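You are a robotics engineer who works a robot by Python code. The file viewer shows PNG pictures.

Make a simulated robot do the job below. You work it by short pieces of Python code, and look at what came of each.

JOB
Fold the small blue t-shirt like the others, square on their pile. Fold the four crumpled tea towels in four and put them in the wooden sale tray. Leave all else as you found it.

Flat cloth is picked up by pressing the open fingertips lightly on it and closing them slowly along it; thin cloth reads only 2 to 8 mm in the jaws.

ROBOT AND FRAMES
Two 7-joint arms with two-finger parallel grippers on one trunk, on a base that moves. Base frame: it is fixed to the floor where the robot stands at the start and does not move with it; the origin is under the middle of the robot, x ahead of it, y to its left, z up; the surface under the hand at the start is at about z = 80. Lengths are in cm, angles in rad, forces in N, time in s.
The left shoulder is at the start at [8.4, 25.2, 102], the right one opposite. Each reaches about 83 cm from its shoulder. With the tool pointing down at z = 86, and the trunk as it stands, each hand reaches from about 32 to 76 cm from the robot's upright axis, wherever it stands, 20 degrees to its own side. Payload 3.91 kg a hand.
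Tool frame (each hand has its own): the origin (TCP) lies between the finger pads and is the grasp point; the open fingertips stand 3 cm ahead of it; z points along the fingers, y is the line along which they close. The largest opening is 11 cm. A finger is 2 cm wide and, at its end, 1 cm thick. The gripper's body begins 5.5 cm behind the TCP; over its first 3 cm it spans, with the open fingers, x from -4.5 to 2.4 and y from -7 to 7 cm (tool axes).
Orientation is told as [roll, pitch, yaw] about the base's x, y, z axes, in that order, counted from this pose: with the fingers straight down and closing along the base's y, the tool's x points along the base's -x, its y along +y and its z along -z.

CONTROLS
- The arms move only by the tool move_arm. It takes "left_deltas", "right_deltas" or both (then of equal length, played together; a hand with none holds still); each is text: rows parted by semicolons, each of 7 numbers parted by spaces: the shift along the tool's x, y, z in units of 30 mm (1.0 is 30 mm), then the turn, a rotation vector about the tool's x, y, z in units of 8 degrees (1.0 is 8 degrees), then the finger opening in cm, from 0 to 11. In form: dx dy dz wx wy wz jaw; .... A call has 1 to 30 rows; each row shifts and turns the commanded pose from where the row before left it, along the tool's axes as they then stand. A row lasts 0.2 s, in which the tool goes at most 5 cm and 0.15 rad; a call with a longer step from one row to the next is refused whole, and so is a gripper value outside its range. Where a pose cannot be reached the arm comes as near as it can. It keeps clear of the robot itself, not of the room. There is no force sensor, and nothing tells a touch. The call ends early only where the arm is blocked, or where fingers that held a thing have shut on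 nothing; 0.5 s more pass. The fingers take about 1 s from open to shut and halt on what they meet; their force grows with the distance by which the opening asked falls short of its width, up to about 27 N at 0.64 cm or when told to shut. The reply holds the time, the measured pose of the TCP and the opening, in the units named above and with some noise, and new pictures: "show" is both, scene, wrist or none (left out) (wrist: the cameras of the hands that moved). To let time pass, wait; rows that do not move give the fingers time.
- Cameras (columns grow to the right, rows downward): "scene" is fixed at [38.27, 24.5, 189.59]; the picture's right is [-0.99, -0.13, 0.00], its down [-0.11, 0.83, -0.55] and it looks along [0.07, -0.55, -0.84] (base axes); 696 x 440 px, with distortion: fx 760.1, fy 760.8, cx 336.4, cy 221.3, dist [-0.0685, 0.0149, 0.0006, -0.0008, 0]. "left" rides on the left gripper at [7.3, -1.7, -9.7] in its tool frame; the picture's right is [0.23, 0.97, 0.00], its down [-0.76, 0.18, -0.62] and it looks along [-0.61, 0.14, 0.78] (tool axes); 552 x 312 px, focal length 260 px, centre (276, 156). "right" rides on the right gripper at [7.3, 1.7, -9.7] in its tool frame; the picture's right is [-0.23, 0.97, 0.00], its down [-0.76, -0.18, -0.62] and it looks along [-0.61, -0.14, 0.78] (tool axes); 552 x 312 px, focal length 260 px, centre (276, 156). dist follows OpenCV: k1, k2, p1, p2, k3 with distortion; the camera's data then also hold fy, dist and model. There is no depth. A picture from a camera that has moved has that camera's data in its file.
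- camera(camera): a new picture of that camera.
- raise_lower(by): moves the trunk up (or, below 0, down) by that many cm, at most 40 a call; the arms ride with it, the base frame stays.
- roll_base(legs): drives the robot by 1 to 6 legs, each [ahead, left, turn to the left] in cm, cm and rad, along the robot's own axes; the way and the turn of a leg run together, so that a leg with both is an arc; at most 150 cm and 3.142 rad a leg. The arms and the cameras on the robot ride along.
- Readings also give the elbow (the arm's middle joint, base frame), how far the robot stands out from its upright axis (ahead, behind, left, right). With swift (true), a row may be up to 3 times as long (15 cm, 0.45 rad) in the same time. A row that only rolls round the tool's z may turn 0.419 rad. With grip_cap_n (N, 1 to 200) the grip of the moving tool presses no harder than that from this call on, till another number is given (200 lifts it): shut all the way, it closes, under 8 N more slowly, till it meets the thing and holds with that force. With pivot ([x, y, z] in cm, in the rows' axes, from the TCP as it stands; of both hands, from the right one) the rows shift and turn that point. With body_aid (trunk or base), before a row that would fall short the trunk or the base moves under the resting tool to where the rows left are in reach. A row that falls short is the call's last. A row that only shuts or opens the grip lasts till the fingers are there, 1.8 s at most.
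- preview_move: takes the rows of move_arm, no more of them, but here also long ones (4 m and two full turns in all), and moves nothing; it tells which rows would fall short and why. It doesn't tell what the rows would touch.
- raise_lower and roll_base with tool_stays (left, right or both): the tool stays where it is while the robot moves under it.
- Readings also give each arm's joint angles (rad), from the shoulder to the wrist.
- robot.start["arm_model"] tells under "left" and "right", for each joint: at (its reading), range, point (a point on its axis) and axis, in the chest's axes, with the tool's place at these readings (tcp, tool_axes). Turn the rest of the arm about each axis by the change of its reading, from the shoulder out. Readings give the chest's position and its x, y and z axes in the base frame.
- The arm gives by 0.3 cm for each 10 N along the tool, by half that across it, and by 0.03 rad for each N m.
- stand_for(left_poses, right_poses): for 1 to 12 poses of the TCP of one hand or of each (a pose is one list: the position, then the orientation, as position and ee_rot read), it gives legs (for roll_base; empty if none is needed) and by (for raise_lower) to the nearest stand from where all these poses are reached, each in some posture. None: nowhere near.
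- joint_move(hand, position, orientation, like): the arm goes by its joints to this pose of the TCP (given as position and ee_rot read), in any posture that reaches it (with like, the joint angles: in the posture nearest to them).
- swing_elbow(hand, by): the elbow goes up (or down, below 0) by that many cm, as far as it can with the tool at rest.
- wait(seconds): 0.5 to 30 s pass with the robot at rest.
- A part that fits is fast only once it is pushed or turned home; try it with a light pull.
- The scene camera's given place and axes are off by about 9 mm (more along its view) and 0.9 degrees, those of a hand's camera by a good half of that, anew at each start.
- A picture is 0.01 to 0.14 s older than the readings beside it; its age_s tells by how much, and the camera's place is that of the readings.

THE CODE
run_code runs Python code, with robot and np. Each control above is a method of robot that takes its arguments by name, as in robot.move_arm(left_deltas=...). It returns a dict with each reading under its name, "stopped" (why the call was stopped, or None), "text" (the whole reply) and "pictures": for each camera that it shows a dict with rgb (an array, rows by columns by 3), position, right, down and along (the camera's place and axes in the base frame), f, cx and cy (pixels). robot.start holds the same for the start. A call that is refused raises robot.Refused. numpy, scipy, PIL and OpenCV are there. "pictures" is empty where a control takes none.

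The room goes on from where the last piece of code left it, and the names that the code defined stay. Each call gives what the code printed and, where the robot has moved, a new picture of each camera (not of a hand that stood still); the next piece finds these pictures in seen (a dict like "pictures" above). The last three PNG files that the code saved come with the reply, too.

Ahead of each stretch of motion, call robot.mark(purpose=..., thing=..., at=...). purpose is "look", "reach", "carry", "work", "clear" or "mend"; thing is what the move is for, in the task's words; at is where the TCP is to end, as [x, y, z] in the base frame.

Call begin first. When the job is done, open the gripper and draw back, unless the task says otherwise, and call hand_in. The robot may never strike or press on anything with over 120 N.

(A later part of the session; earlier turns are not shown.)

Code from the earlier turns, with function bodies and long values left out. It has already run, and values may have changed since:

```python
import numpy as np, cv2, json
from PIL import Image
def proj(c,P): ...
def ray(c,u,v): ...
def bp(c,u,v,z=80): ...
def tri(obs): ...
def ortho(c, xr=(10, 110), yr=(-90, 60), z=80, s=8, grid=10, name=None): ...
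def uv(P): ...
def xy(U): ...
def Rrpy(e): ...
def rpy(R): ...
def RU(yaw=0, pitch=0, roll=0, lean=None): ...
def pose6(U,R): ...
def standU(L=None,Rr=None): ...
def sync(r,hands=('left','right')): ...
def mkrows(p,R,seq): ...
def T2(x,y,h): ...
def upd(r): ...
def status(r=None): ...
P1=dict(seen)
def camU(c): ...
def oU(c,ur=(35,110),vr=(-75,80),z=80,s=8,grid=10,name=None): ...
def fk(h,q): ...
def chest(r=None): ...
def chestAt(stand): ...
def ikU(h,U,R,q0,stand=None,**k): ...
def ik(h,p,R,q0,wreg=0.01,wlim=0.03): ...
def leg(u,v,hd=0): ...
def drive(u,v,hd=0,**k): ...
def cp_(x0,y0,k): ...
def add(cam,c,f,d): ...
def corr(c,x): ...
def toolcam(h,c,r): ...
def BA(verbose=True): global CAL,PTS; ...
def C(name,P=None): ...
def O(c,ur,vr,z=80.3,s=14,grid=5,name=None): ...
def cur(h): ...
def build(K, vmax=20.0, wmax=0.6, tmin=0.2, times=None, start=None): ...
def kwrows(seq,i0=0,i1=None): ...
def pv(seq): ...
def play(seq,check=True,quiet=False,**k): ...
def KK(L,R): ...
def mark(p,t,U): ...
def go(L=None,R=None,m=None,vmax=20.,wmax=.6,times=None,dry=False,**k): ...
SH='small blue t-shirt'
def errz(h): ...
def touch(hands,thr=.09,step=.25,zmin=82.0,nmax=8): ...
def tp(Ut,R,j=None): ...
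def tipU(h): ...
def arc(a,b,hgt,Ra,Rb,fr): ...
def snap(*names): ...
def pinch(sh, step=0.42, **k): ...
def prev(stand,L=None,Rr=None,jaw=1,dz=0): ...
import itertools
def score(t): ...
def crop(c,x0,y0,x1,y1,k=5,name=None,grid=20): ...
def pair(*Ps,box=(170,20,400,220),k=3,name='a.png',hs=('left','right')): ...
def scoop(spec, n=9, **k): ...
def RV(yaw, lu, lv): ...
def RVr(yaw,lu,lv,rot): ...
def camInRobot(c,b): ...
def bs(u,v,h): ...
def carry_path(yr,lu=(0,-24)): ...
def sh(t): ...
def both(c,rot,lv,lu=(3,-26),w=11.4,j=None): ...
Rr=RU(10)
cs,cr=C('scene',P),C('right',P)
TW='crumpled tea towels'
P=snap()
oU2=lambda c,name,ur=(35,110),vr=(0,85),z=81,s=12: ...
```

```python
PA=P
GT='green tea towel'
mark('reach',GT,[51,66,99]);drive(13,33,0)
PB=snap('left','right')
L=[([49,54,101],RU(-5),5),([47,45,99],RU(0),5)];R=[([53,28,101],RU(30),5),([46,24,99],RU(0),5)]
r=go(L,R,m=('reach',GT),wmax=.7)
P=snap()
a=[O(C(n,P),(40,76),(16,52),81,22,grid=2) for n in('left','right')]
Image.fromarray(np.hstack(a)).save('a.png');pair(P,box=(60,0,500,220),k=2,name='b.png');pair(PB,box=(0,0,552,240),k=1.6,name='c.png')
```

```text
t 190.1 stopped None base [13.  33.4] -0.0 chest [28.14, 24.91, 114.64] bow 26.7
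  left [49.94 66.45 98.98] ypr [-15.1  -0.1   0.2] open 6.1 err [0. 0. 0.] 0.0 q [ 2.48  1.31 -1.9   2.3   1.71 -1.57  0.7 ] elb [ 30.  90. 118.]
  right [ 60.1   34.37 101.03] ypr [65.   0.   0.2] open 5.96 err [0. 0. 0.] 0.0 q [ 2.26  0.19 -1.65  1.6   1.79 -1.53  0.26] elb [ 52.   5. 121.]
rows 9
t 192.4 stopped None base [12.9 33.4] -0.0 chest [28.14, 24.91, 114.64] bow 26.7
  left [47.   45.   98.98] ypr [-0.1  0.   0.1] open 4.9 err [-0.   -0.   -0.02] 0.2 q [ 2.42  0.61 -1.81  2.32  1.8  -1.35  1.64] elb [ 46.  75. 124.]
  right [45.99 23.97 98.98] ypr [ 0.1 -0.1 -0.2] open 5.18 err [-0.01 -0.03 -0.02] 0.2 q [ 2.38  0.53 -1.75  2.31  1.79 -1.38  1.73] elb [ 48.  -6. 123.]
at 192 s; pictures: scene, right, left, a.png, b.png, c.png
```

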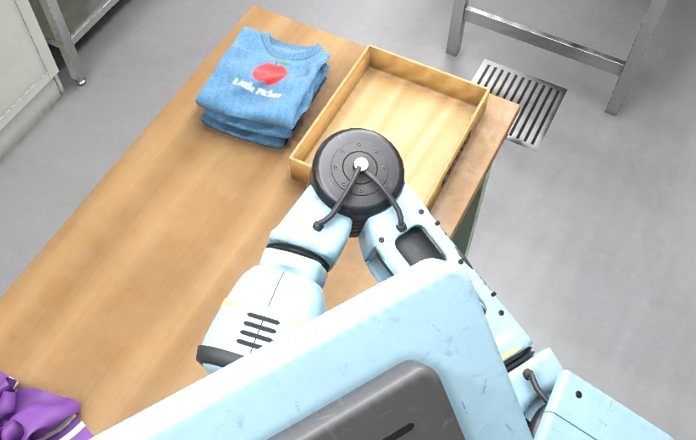

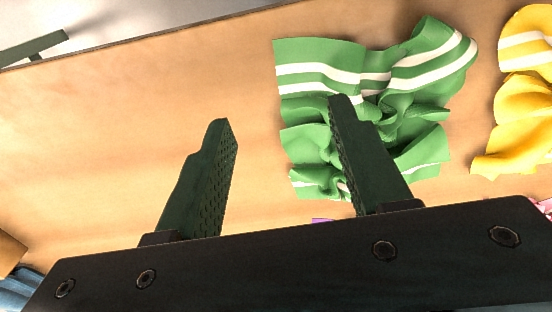

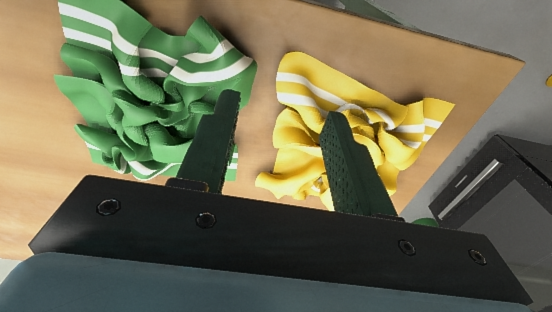

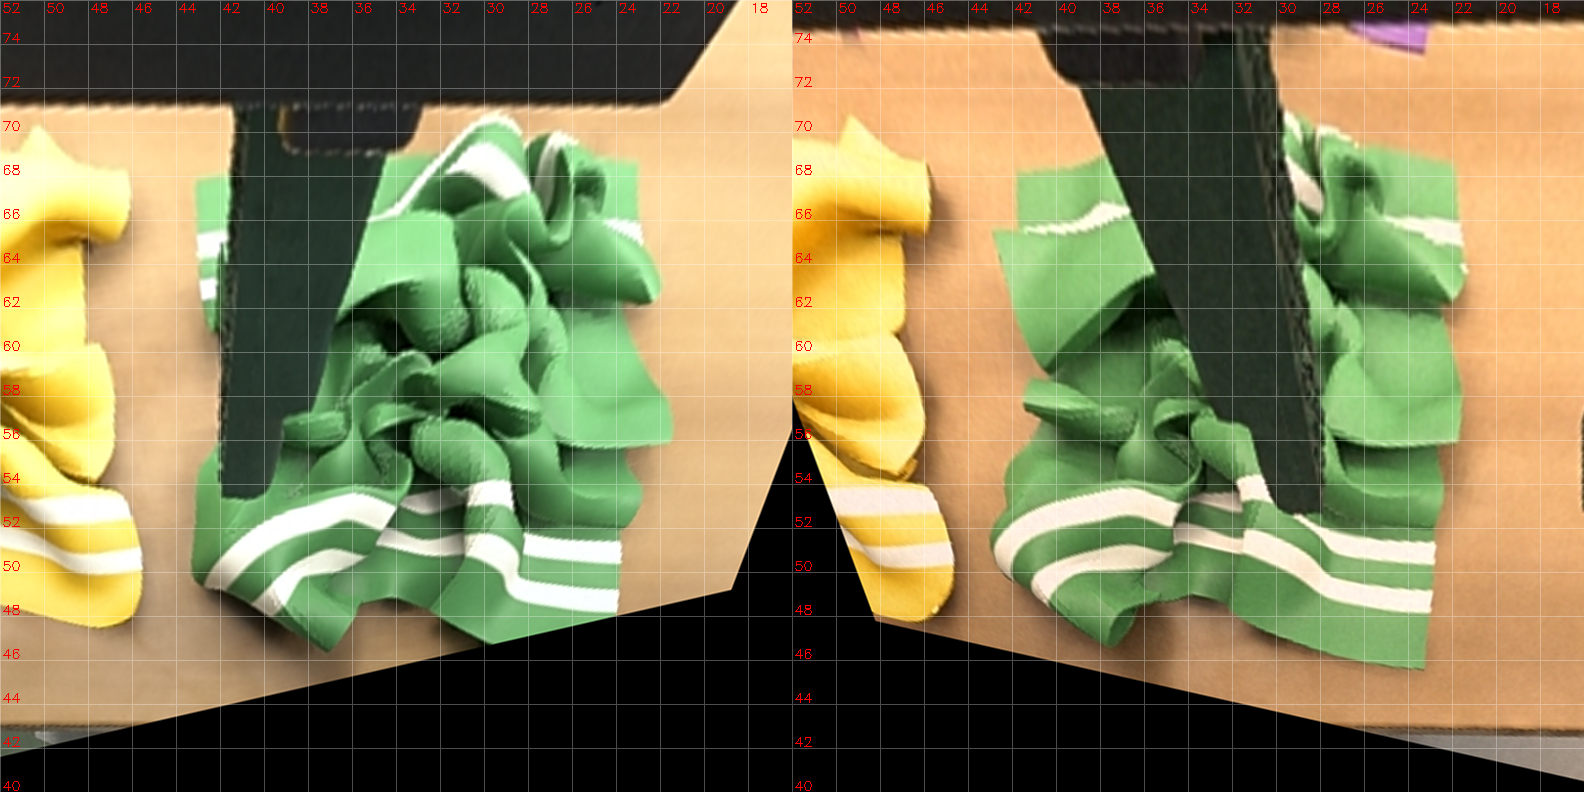

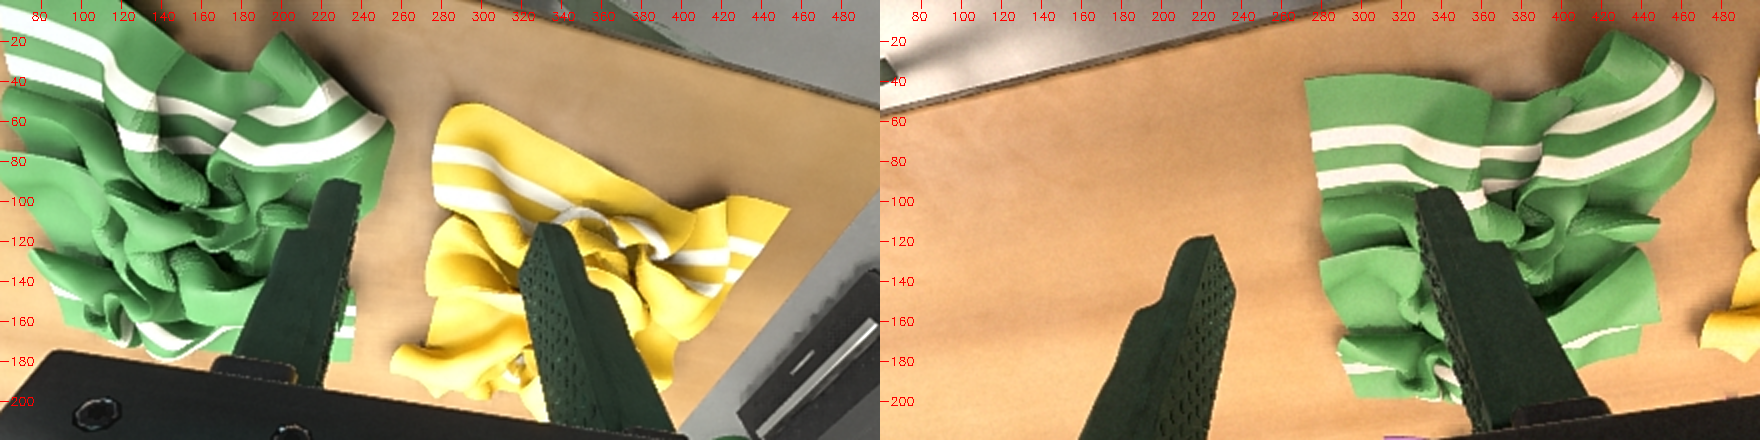

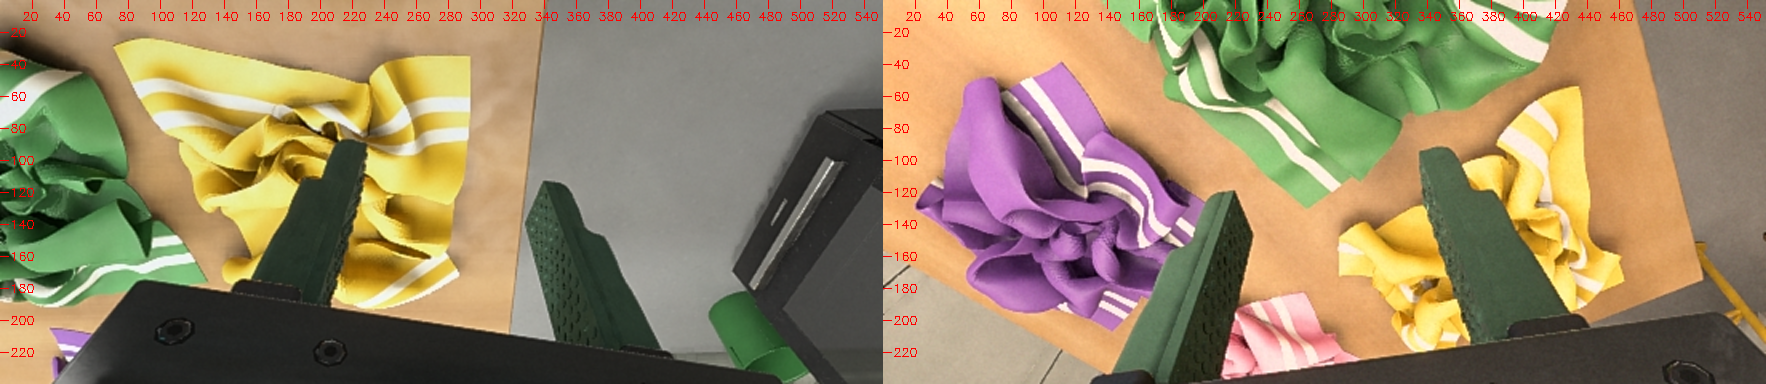

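```python
L=[([58,43,96],RU(-45),3.2),([67,41.3,90.5],RU(-90),3.2)];R=[([58,23.5,96],RU(45),3.2),([67.5,23.3,90.5],RU(90),3.2)]
r=go(L,R,m=('reach',GT),wmax=.7)
P=snap()
a=[O(C('left',P),(57,77),(30,48),80.3,40,grid=2),O(C('right',P),(57,77),(16,34),80.3,40,grid=2)]
Image.fromarray(np.hstack(a)).save('a.png');pair(P,box=(130,0,450,220),k=2.7,name='b.png')
```

```text
rows 12
t 195.3 stopped None base [12.9 33.4] -0.0 chest [28.12, 24.89, 114.74] bow 26.6
  left [66.99 41.32 90.41] ypr [-90.2   0.3  -0.1] open 3.19 err [-0.01  0.02 -0.09] 0.4 q [ 2.11  0.35 -1.81  1.5   1.66 -1.37 -0.44] elb [ 51.  67. 115.]
  right [67.48 23.21 90.48] ypr [90.1 -0.2 -0. ] open 3.19 err [-0.02 -0.09 -0.02] 0.2 q [ 2.08  0.41 -1.76  1.51  1.62 -1.39 -0.48] elb [ 51.  -2. 115.]
at 195 s; pictures: scene, right, left, a.png, b.png
```

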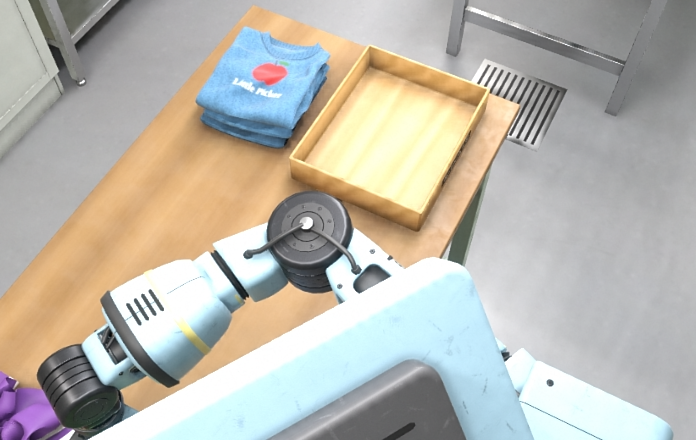

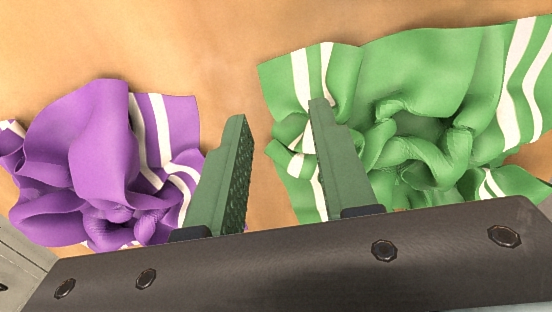

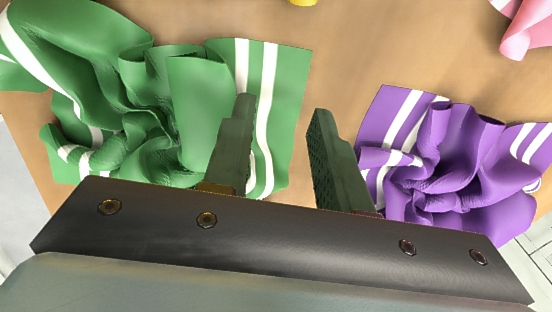

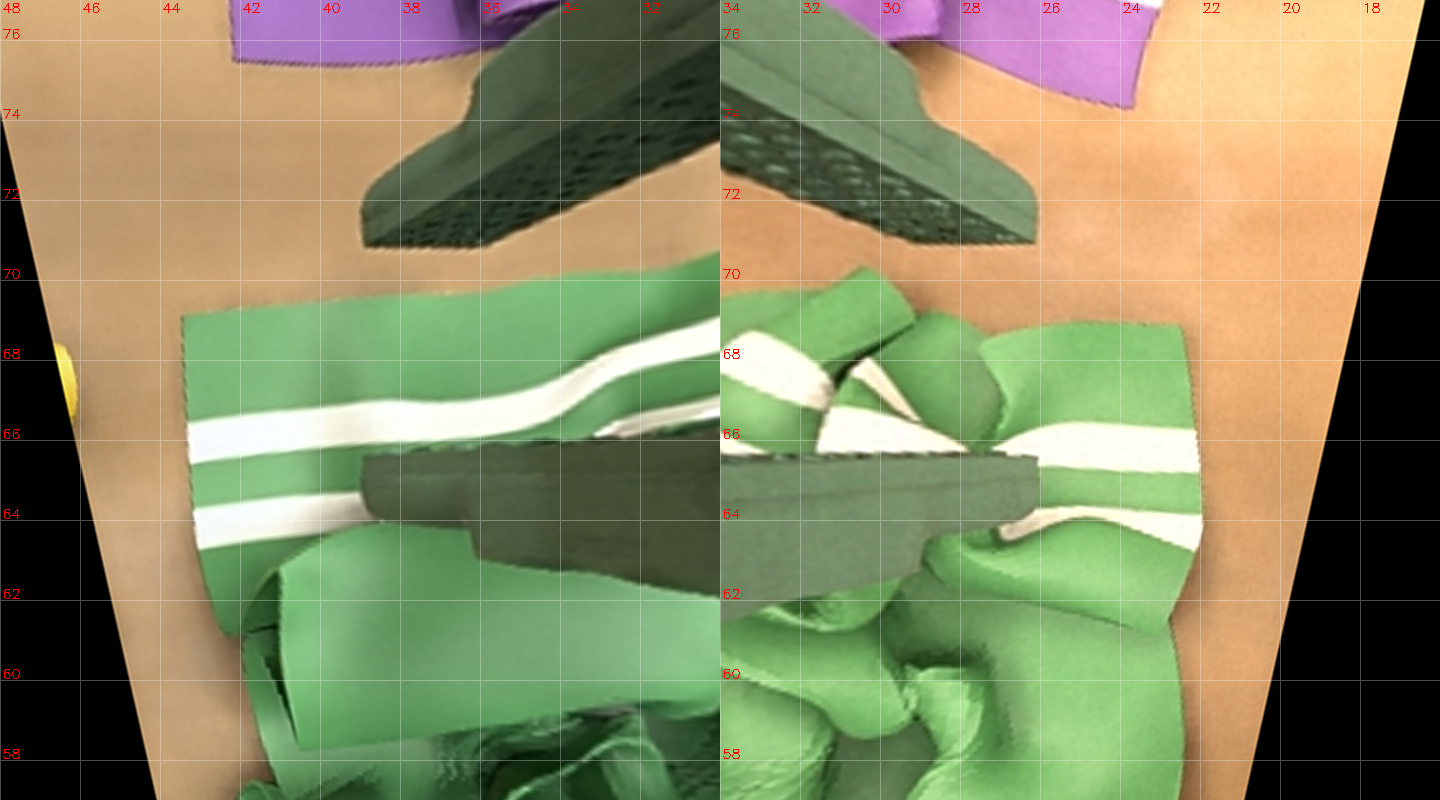

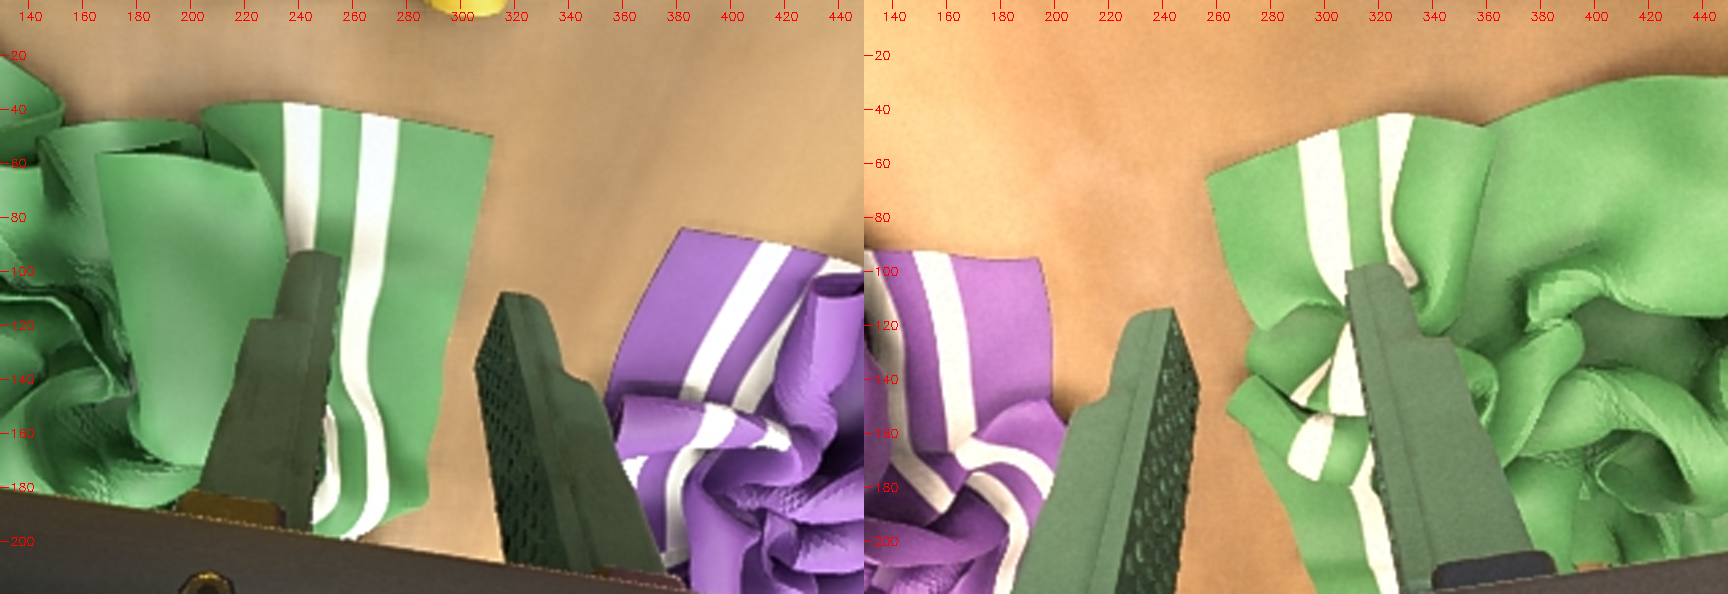

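```python
RL=RVr(-90,5,0,5);RR=RV(90,5,0)
r=go([tp([68.05,42.1,82.5],RL,3),tp([68.05,42.1,80.35],RL,3)],[tp([67.7,23.8,82.8],RR,3),tp([67.7,23.8,80.7],RR,3)],m=('reach',GT),vmax=[10,4])
touch(['left','right'],step=.2,thr=.1)
P=snap('left','right');print(tipU('left'),tipU('right'))
mark('work',GT,cur('left')[0])
r=scoop({'left':((-.996,-.087),RVr(-90,11,0,5)),'right':((-1,0),RV(90,11,0))},n=6)
Q=snap('left','right');pair(P,Q)
```

```text
rows 6
t 196.9 stopped None base [12.9 33.4] -0.0 chest [28.13, 24.9, 114.69] bow 26.7
  left [68.23 42.09 83.31] ypr [-85.   -0.1  -5. ] open 2.91 err [-0.09 -0.03 -0.03] 0.1 q [ 1.98  0.3  -1.85  1.31  1.68 -1.31 -0.49] elb [ 52.  66. 111.]
  right [67.97 23.76 83.66] ypr [90.1  0.2  4.8] open 2.91 err [ 0.01 -0.04 -0.03] 0.3 q [ 1.96  0.33 -1.81  1.34  1.64 -1.35 -0.56] elb [ 52.   0. 111.]
{'left': (np.float64(83.14), np.float64(0.05)), 'right': (np.float64(83.49), np.float64(0.16))}
{'left': (np.float64(83.04), np.float64(0.14)), 'right': (np.float64(83.49), np.float64(0.16))}
[68.05 42.1  80.05] [67.7 23.8 80.5]
rows 6
t 199.5 stopped None base [12.9 33.4] -0.0 chest [28.12, 24.91, 114.69] bow 26.7
  left [67.35 42.   83.11] ypr [-84.8   0.2 -11. ] open 0.0 err [ 0.08 -0.03  0.12] 0.3 q [ 1.96  0.28 -1.82  1.25  1.75 -1.38 -0.55] elb [ 52.  65. 110.]
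  right [66.98 23.77 83.62] ypr [90.2  0.  10.8] open 0.17 err [ 0.06 -0.03  0.18] 0.3 q [ 1.94  0.31 -1.78  1.28  1.71 -1.42 -0.62] elb [ 52.   1. 110.]
at 200 s; pictures: scene, right, left, a.png
```

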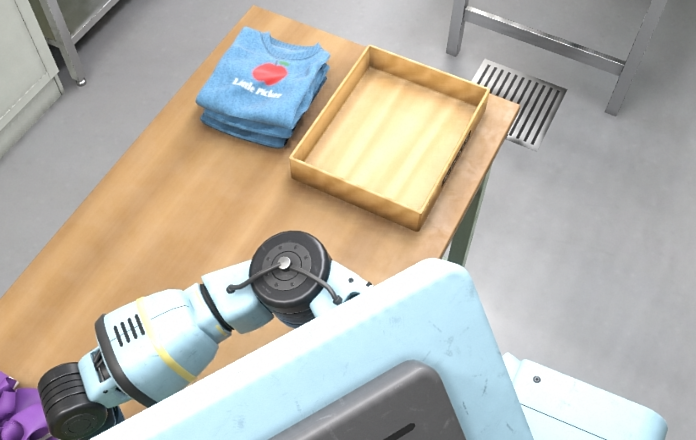

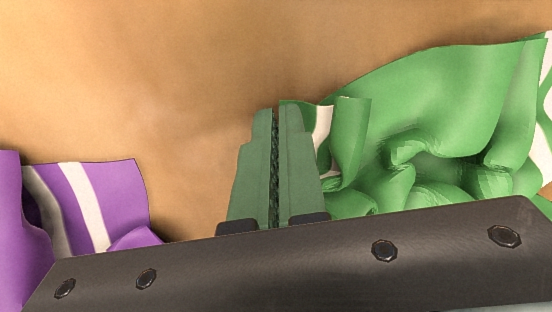

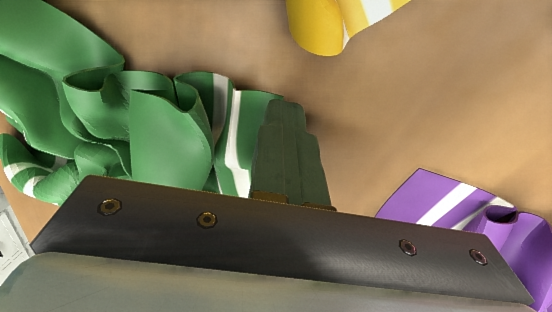

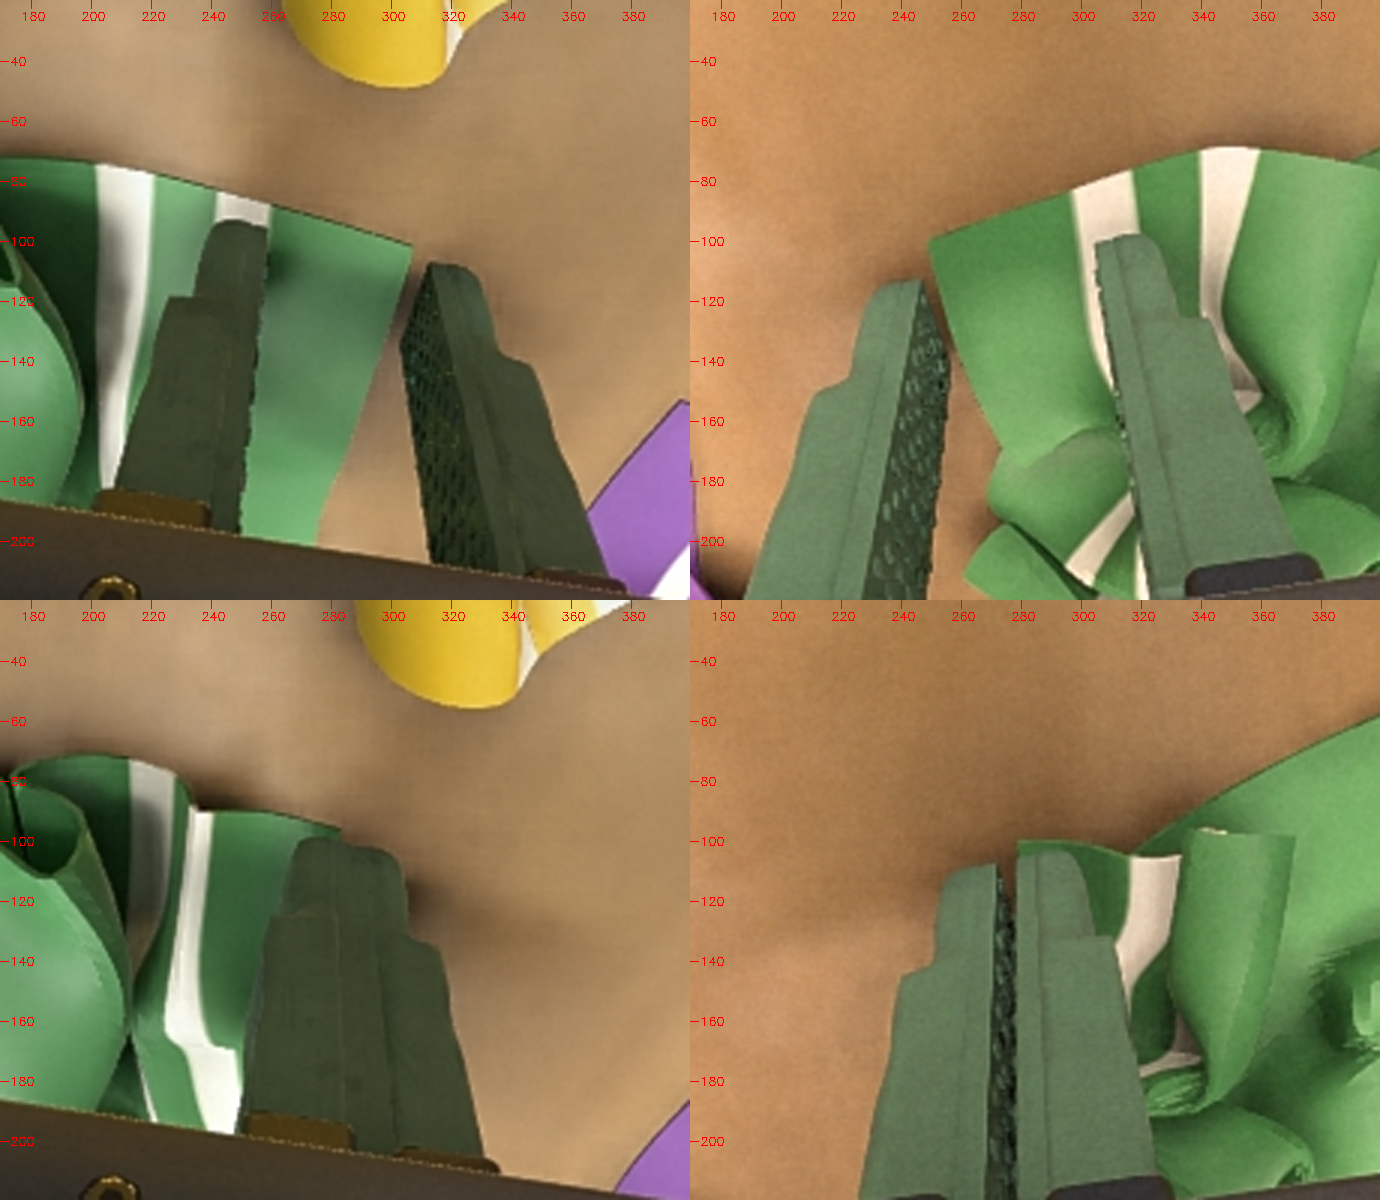

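```python
tl,tr=tipU('left'),tipU('right')
RL=RVr(-90,1,0,5);RR=RV(90,1,0)
r=go([tp(tl+[.6,0,.5],None or RVr(-90,9,0,5),1.2),tp(tl+[-.3,0,4.5],RL,3.2)],[tp(tr+[.6,0,.5],RV(90,9,0),1.2),tp(tr+[-.3,0,4.5],RR,3.2)],times=[.4,.8],m=('mend',GT))
P=snap()
a=[O(C('left',P),(57,77),(30,48),80.3,40,grid=2),O(C('right',P),(57,77),(16,34),80.3,40,grid=2)]
Image.fromarray(np.hstack(a)).save('a.png')
```

```text
rows 6
t 201.1 stopped None base [12.9 33.4] -0.0 chest [28.11, 24.89, 114.76] bow 26.6
  left [66.38 41.93 87.56] ypr [-84.8   0.3  -1.1] open 3.25 err [-0.07 -0.06  0.01] 0.4 q [ 2.07  0.36 -1.84  1.51  1.64 -1.32 -0.35] elb [ 51.  68. 114.]
  right [66.17 23.73 88.  ] ypr [90.2  0.2  0.9] open 3.16 err [ 0.07 -0.07  0.  ] 0.3 q [ 2.05  0.4  -1.8   1.54  1.61 -1.36 -0.44] elb [ 51.  -2. 114.]
at 201 s; pictures: scene, right, left, a.png
```

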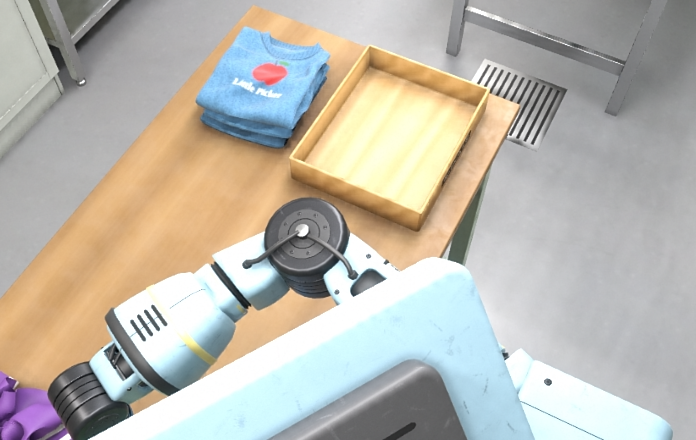

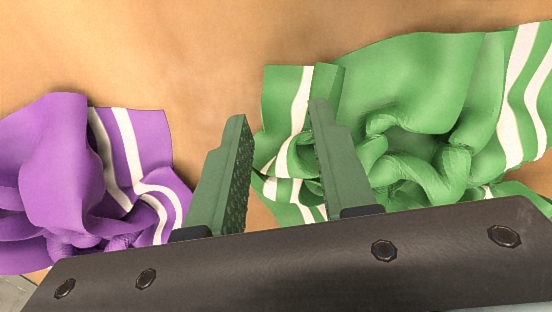

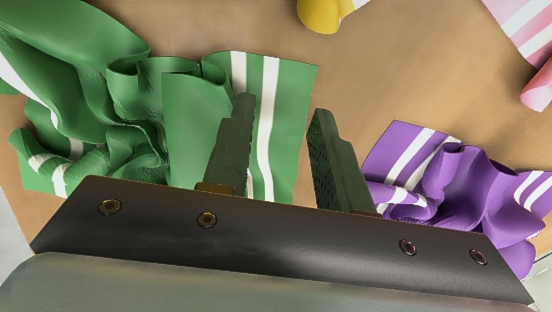

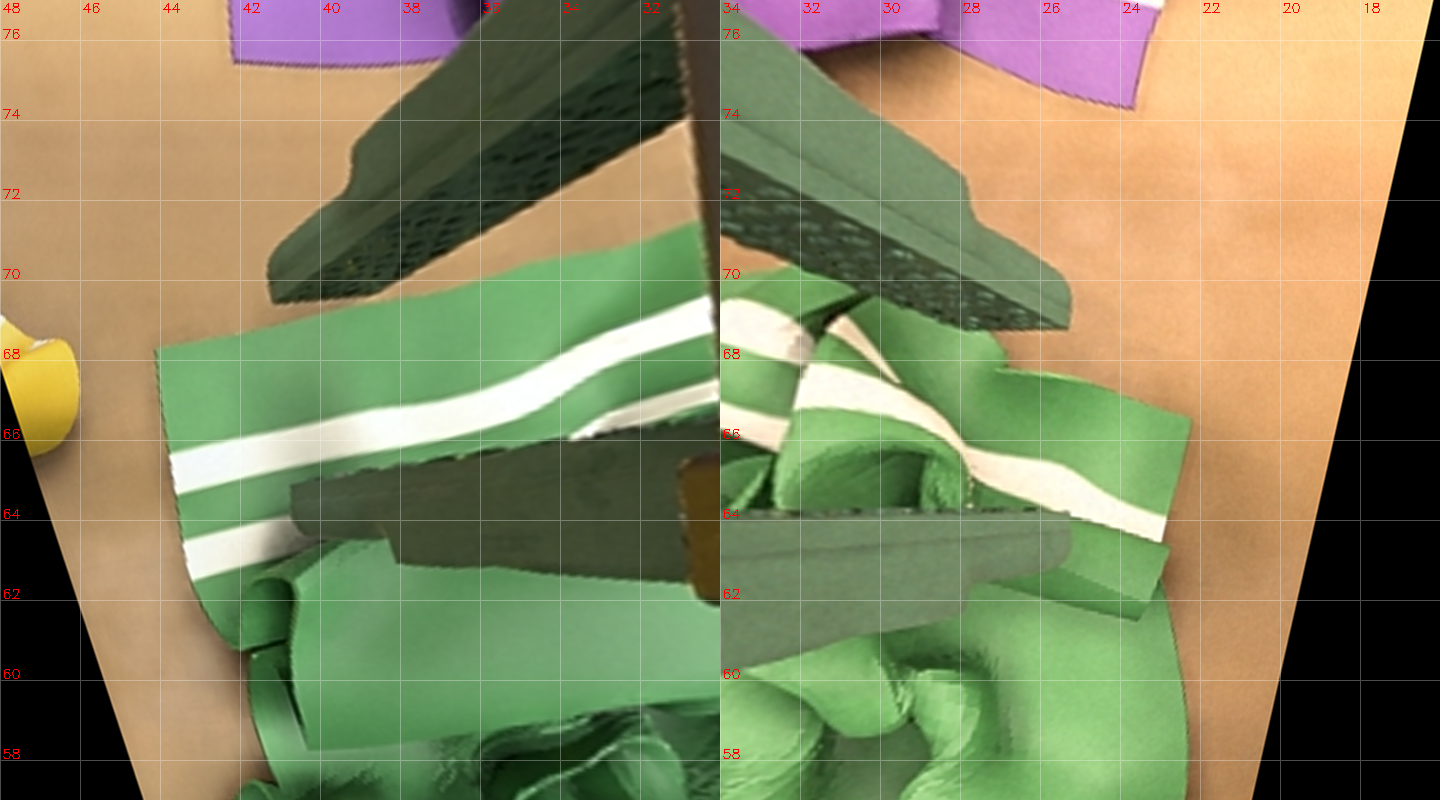

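```python
def edge_pose(corner,ang,side,gap,off=.15,inset=1.3):
    # corner (u,v); ang: outward normal of the hem in degrees; side=+1 if the cloth lies toward +90 deg of the normal
    n=np.array([np.cos(np.radians(ang)),np.sin(np.radians(ang))]);t=np.array([-n[1],n[0]])*side
    return np.array(corner)+t*inset+n*(off-gap/2),n
cL,nL=edge_pose((68.25,44.1),12.5,-1,2.8);cR,nR=edge_pose((66.5,22.2),-15,1,2.4)
RL=RVr(-90,1.5,0,12.5);RR=RVr(90,1.5,0,-15)
r=go([tp([*cL,82.3],RL,2.8),tp([*cL,80.25],RL,2.8)],[tp([*cR,82.7],RR,2.4),tp([*cR,80.7],RR,2.4)],m=('mend',GT),vmax=[8,4])
touch(['left','right'],step=.15,thr=.1)
P=snap('left','right');print(tipU('left')+[0,0,errz('left')],tipU('right')+[0,0,errz('right')])
mark('work',GT,cur('left')[0])
r=pinch({'left':-nL,'right':-nR},step=.47)
Q=snap('left','right');pair(P,Q)
```

```text
rows 5
t 202.9 stopped None base [13.  33.4] -0.0 chest [28.14, 24.89, 114.66] bow 26.7
  left [67.32 42.54 83.19] ypr [-77.8   0.2  -1.7] open 2.83 err [-0.07 -0.04 -0.06] 0.4 q [ 2.01  0.34 -1.89  1.42  1.62 -1.25 -0.28] elb [ 52.  67. 112.]
  right [65.99 23.65 83.86] ypr [74.9  0.   1.5] open 2.38 err [ 0.09 -0.05  0.16] 0.1 q [ 1.99  0.39 -1.84  1.5   1.58 -1.29 -0.19] elb [ 51.  -2. 112.]
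{'left': (np.float64(83.1), np.float64(0.03)), 'right': (np.float64(83.7), np.float64(0.17))}
{'left': (np.float64(82.95), np.float64(0.16)), 'right': (np.float64(83.7), np.float64(0.17))}
[67.31100149 42.56026567 80.11102803] [65.82224264 23.72746357 80.87102803]
rows 6
t 205.8 stopped None base [12.9 33.4] -0.0 chest [28.09, 24.91, 114.66] bow 26.6
  left [66.2  42.33 83.13] ypr [-77.4   0.2  -1.4] open 0.25 err [-0.02  0.02  0.18] 0.3 q [ 2.01  0.35 -1.89  1.48  1.6  -1.25 -0.23] elb [ 51.  67. 112.]
  right [64.92 23.96 83.89] ypr [75.   0.1  1.7] open 0.0 err [-0.01 -0.    0.19] 0.2 q [ 1.99  0.39 -1.84  1.54  1.57 -1.29 -0.16] elb [ 51.  -2. 112.]
at 206 s; pictures: scene, right, left, a.png
```

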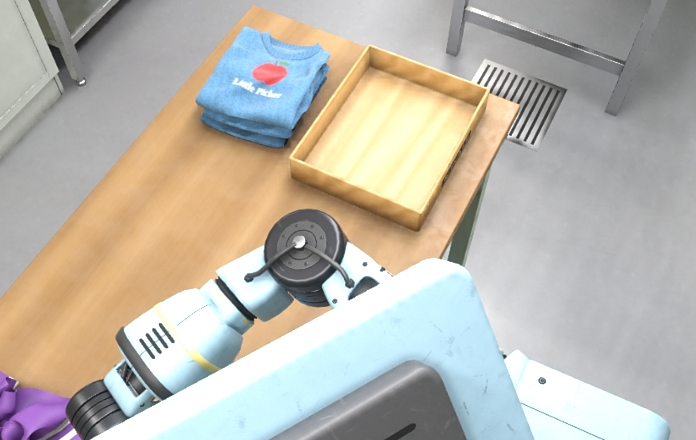

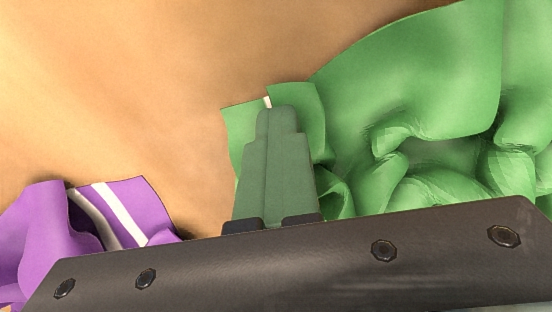

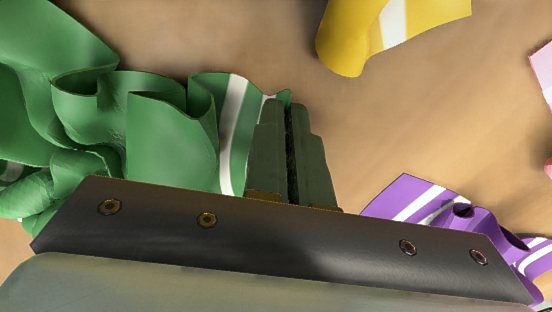

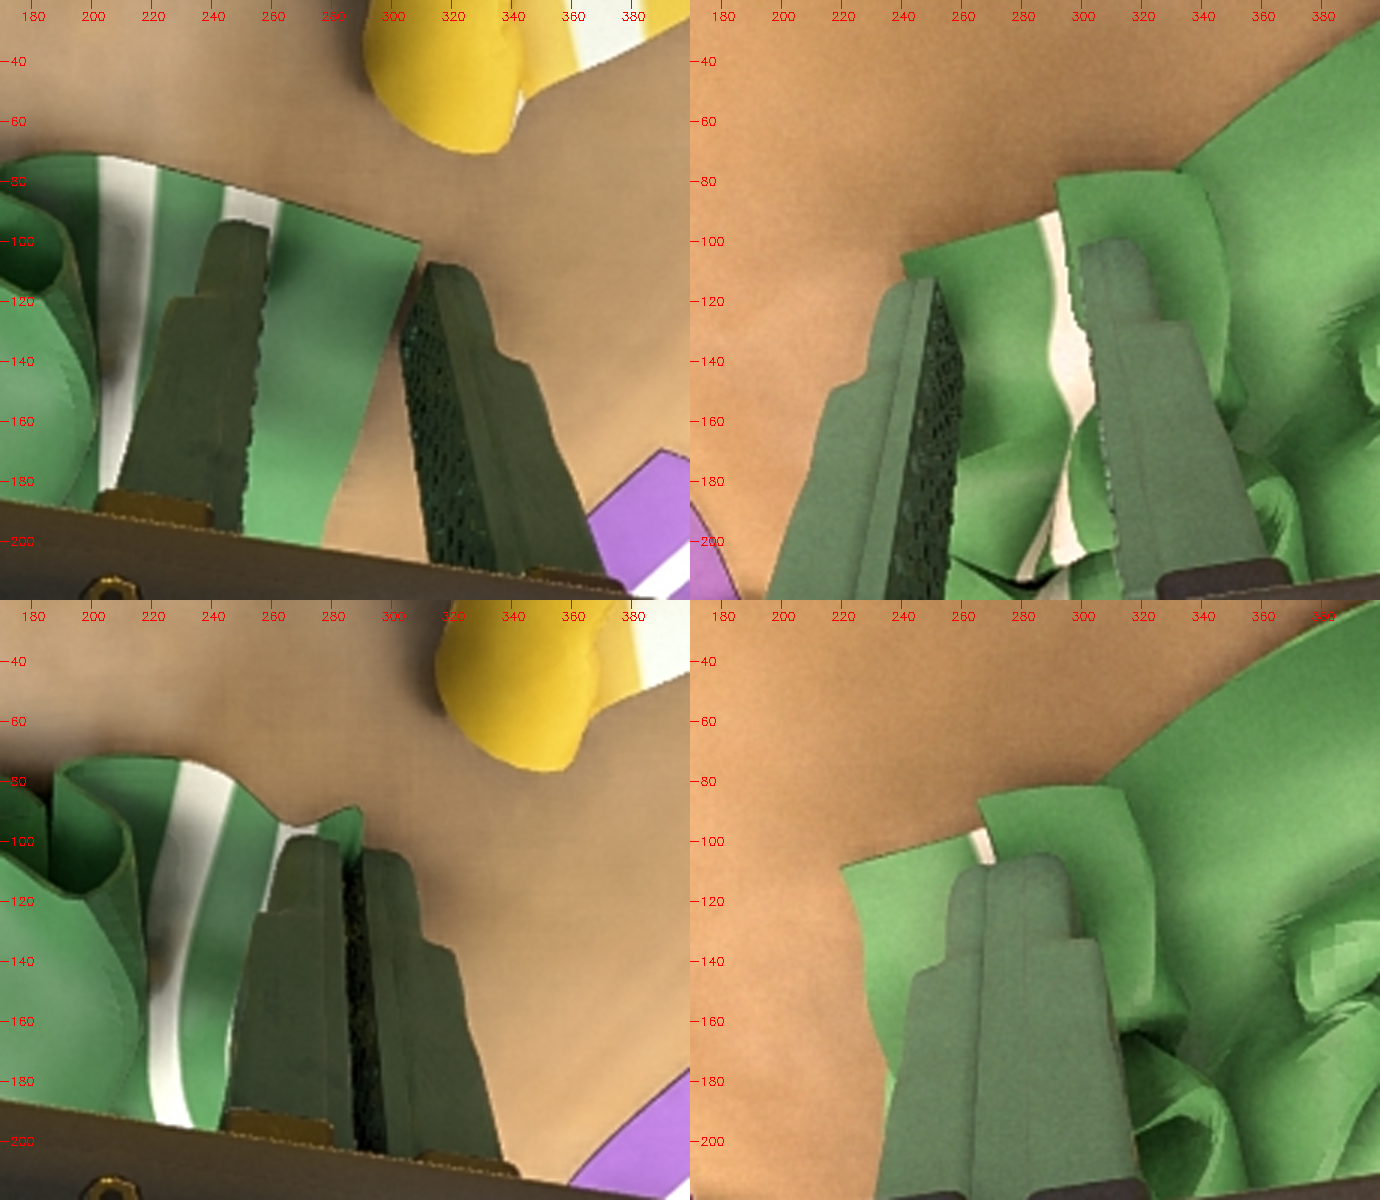

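```python
cr=C('right',Q);c0=bp(cr,219.5,109,80.6);print(c0,bp(cr,262,97,80.6))
RR=RVr(90,0,0,-15);c1,n=edge_pose(c0[:2],-15,1,0,off=-1.15,inset=1.3)
d=np.array([3.2,-2.6])
R=[tp([*tipU('right')[:2],81.8],RR,0),tp([*c1,81.7],RR,0),tp([*c1,80.5],RR,0),tp([*(c1+d*.5),80.5],RR,0),tp([*(c1+d),80.5],RR,0),tp([*(c1+d),82],RR,0.5),tp([*(c1+d),84.5],RR,2.8)]
r=go(None,R,times=[.3,.4,.5,.5,.5,.3,.5],m=('mend',GT))
P=snap('right');O(C('right',P),(57,77),(14,32),80.6,40,grid=2,name='a.png');
```

```text
[67.13470657 22.04461673 80.6       ] [64.86552315 22.51429116 80.6       ]
rows 15
t 209.2 stopped None base [12.9 33.4] -0.0 chest [28.12, 24.89, 114.66] bow 26.7
  left [66.21 42.34 83.13] ypr [-77.4   0.2  -1.5] open 0.25 err [-0.01  0.02  0.18] 0.3 q [ 2.01  0.35 -1.89  1.48  1.6  -1.25 -0.23] elb [ 51.  67. 112.]
  right [69.57 20.96 87.53] ypr [75.1  0.1 -0.2] open 2.83 err [ 0.01 -0.03  0.03] 0.2 q [ 2.04  0.42 -1.8   1.42  1.6  -1.35 -0.3 ] elb [ 51.  -3. 113.]
at 209 s; pictures: scene, right, a.png
```

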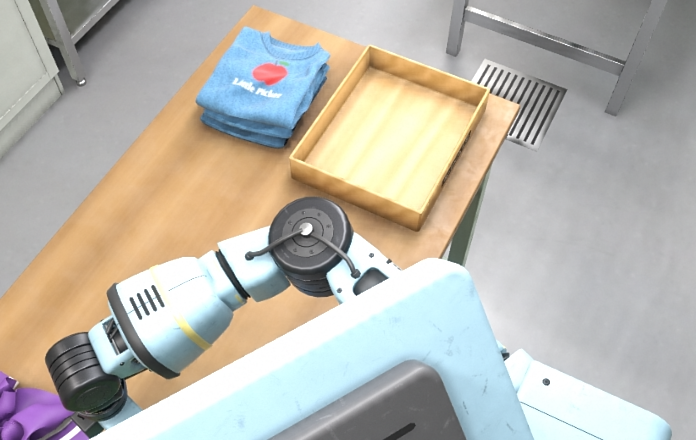

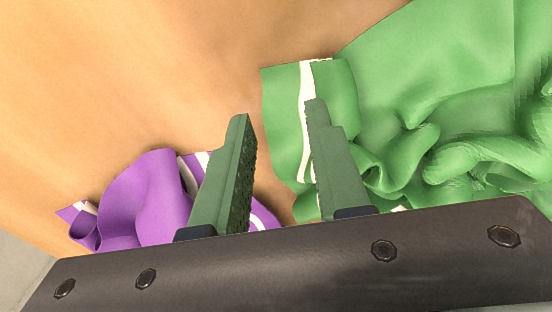

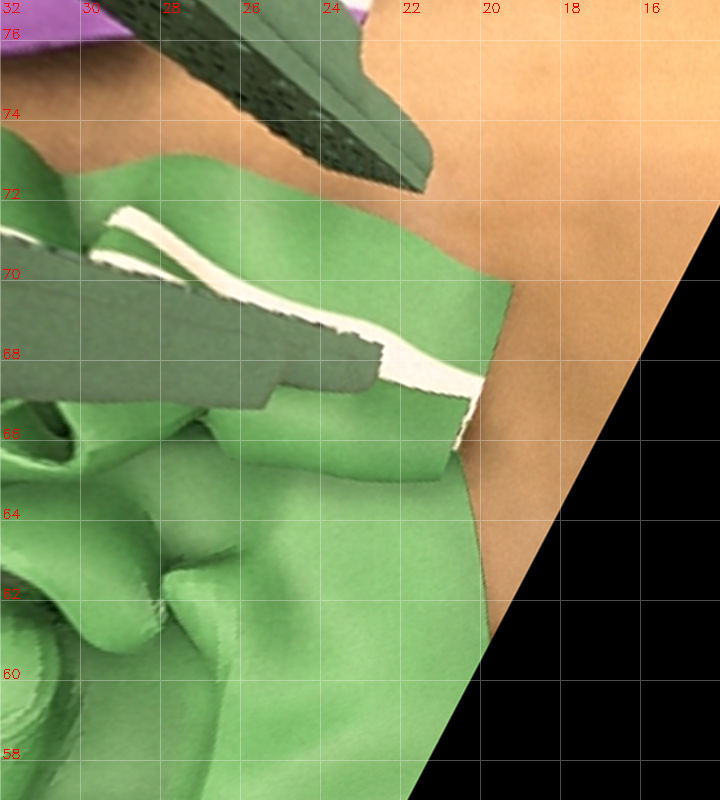

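```python
cR,nR=edge_pose((69.9,19.2),-22,1,3.1,off=.3)
RR=RVr(90,6,0,-22)
r=go(None,[tp([*cR,82.7],RR,3.1),tp([*cR,80.75],RR,3.1)],m=('mend',GT),vmax=[8,4])
touch(['right'],step=.15,thr=.08)
P=snap('right');print(tipU('right')+[0,0,errz('right')])
mark('work',GT,cur('right')[0])
r=scoop({'right':(-nR,RVr(90,10,0,-22))},n=6)
Q=snap('right');pair(P,Q,hs=('right',))
```

```text
rows 4
t 210.4 stopped None base [12.9 33.4] -0.0 chest [28.11, 24.9, 114.66] bow 26.7
  left [66.21 42.34 83.13] ypr [-77.4   0.2  -1.4] open 0.25 err [-0.01  0.02  0.18] 0.3 q [ 2.01  0.35 -1.89  1.48  1.6  -1.25 -0.23] elb [ 51.  67. 112.]
  right [69.5  20.7  83.79] ypr [68.  -0.2  5.8] open 3.14 err [-0.02 -0.05  0.06] 0.3 q [ 1.97  0.39 -1.81  1.31  1.68 -1.32 -0.29] elb [ 51.  -2. 111.]
{'right': (np.float64(83.66), np.float64(0.11))}
[69.22800875 20.87359725 80.78643431]
rows 6
t 212.2 stopped None base [12.9 33.4] -0.0 chest [28.1, 24.9, 114.66] bow 26.7
  left [66.2  42.33 83.13] ypr [-77.4   0.2  -1.4] open 0.25 err [-0.02  0.02  0.18] 0.3 q [ 2.01  0.35 -1.89  1.48  1.6  -1.25 -0.23] elb [ 51.  67. 112.]
  right [68.52 21.09 83.76] ypr [67.8  0.1  9.9] open 0.28 err [ 0.11 -0.11  0.13] 0.2 q [ 1.95  0.39 -1.79  1.29  1.73 -1.36 -0.31] elb [ 51.  -2. 110.]
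at 212 s; pictures: scene, right, a.png
```

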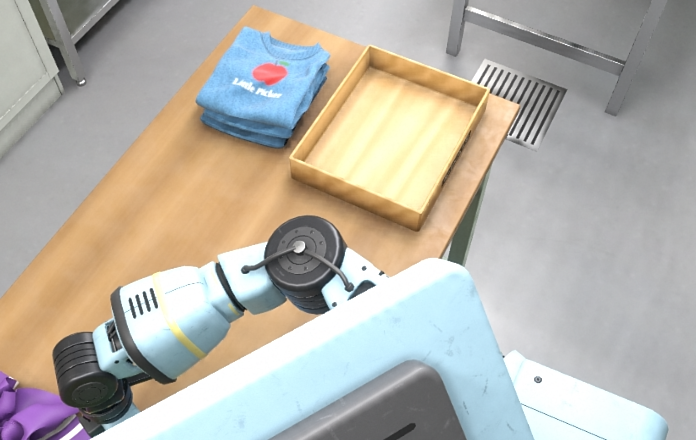

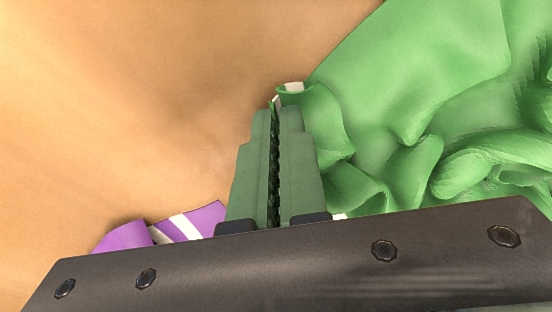

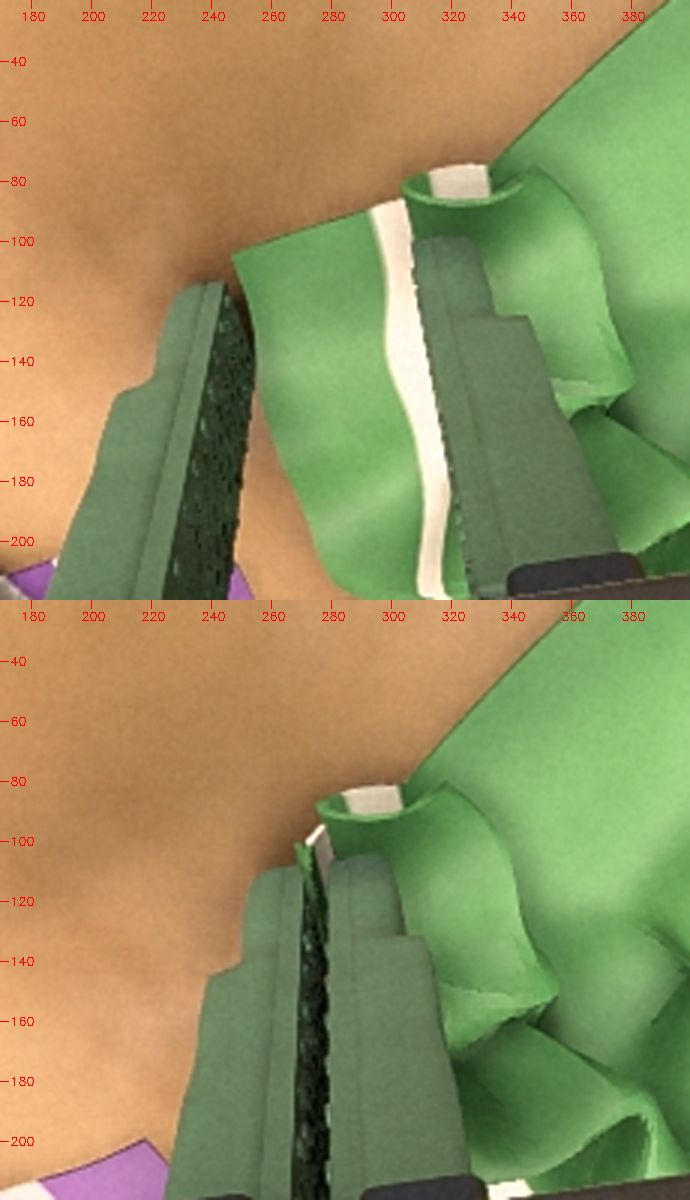

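```python
def duo(u,v,z,w,lean=0,rot=0,j=None,dz=.4):
    e=np.array([-np.sin(np.radians(rot)),np.cos(np.radians(rot)),0]);c=np.array([u,v,z],float)
    return tp(c+e*w/2,RVr(-90,lean,0,rot),j),tp(c-e*w/2+[0,0,dz],RVr(90,lean,0,rot),j)
def go2(ks,**k): return go([a[0] for a in ks],[a[1] for a in ks],**k)
tl,tr=tipU('left'),tipU('right')
ks=[(tp(tl+[-.5,-.3,4],RVr(-90,0,0,9)),tp(tr+[-1.2,0,4],RVr(90,4,0,-15))),duo(63,30,94,23,-8),duo(62,28,106,25,-20)]
r=go2(ks,vmax=[8,14,14],m=('work',GT))
P=snap()
```

```text
rows 12
t 215.1 stopped None base [12.9 33.4] -0.0 chest [28.15, 24.89, 114.66] bow 26.7
  left [ 60.99  40.46 108.79] ypr [-90.    0.   19.7] open 0.22 err [ 0.01 -0.04 -0.03] 0.3 q [ 2.49  0.46 -1.69  1.92  1.64 -1.47 -0.12] elb [ 47.  71. 127.]
  right [ 61.05  15.45 109.27] ypr [ 90.1   0.2 -20. ] open 0.28 err [ 0.08 -0.05  0.05] 0.2 q [ 2.47  0.77 -1.65  2.05  1.61 -1.52 -0.3 ] elb [ 43. -13. 124.]
at 215 s; pictures: scene, right, left
```

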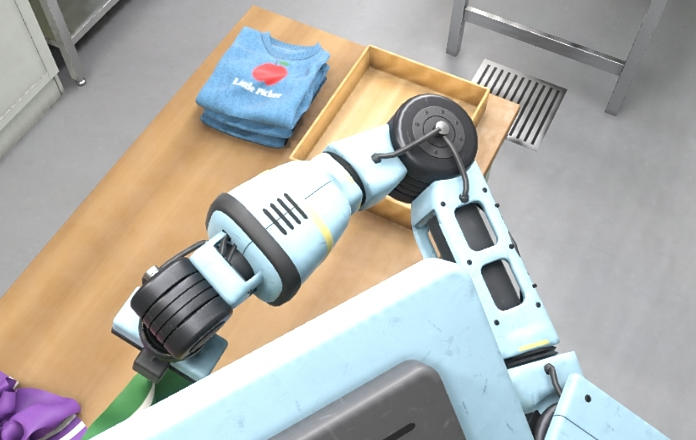

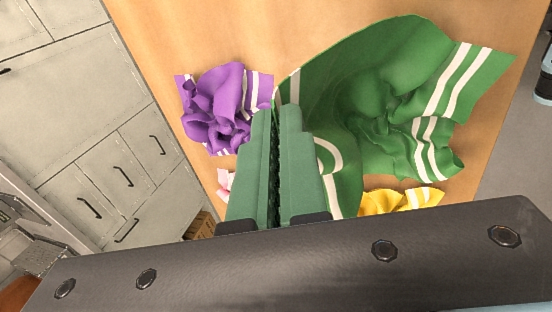

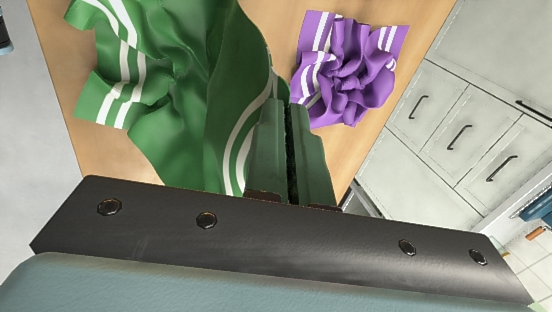

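```python
for u,z,ln in itertools.product((62,70),(125,133),(-30,-50,-70)):
    ks=[duo(62,30,115,28,-30),duo(u,32,z,30,ln)]
    print(u,z,ln,sh(prev(None,[k[0] for k in ks],[k[1] for k in ks]))[:200])
```

```text
62 125 -30 every row is in reach
62 125 -50 every row is in reach
62 125 -70 every row is in reach
62 133 -30 every row is in reach
62 133 -50 every row is in reach
62 133 -70 right hand would fall short: row 2 (row 2: the arm would meet the robot's body; short by 0.8 cm and 0.035 rad)
70 125 -30 every row is in reach
70 125 -50 every row is in reach
70 125 -70 every row is in reach
70 133 -30 every row is in reach
70 133 -50 every row is in reach
70 133 -70 every row is in reach
at 216 s; pictures: scene
```

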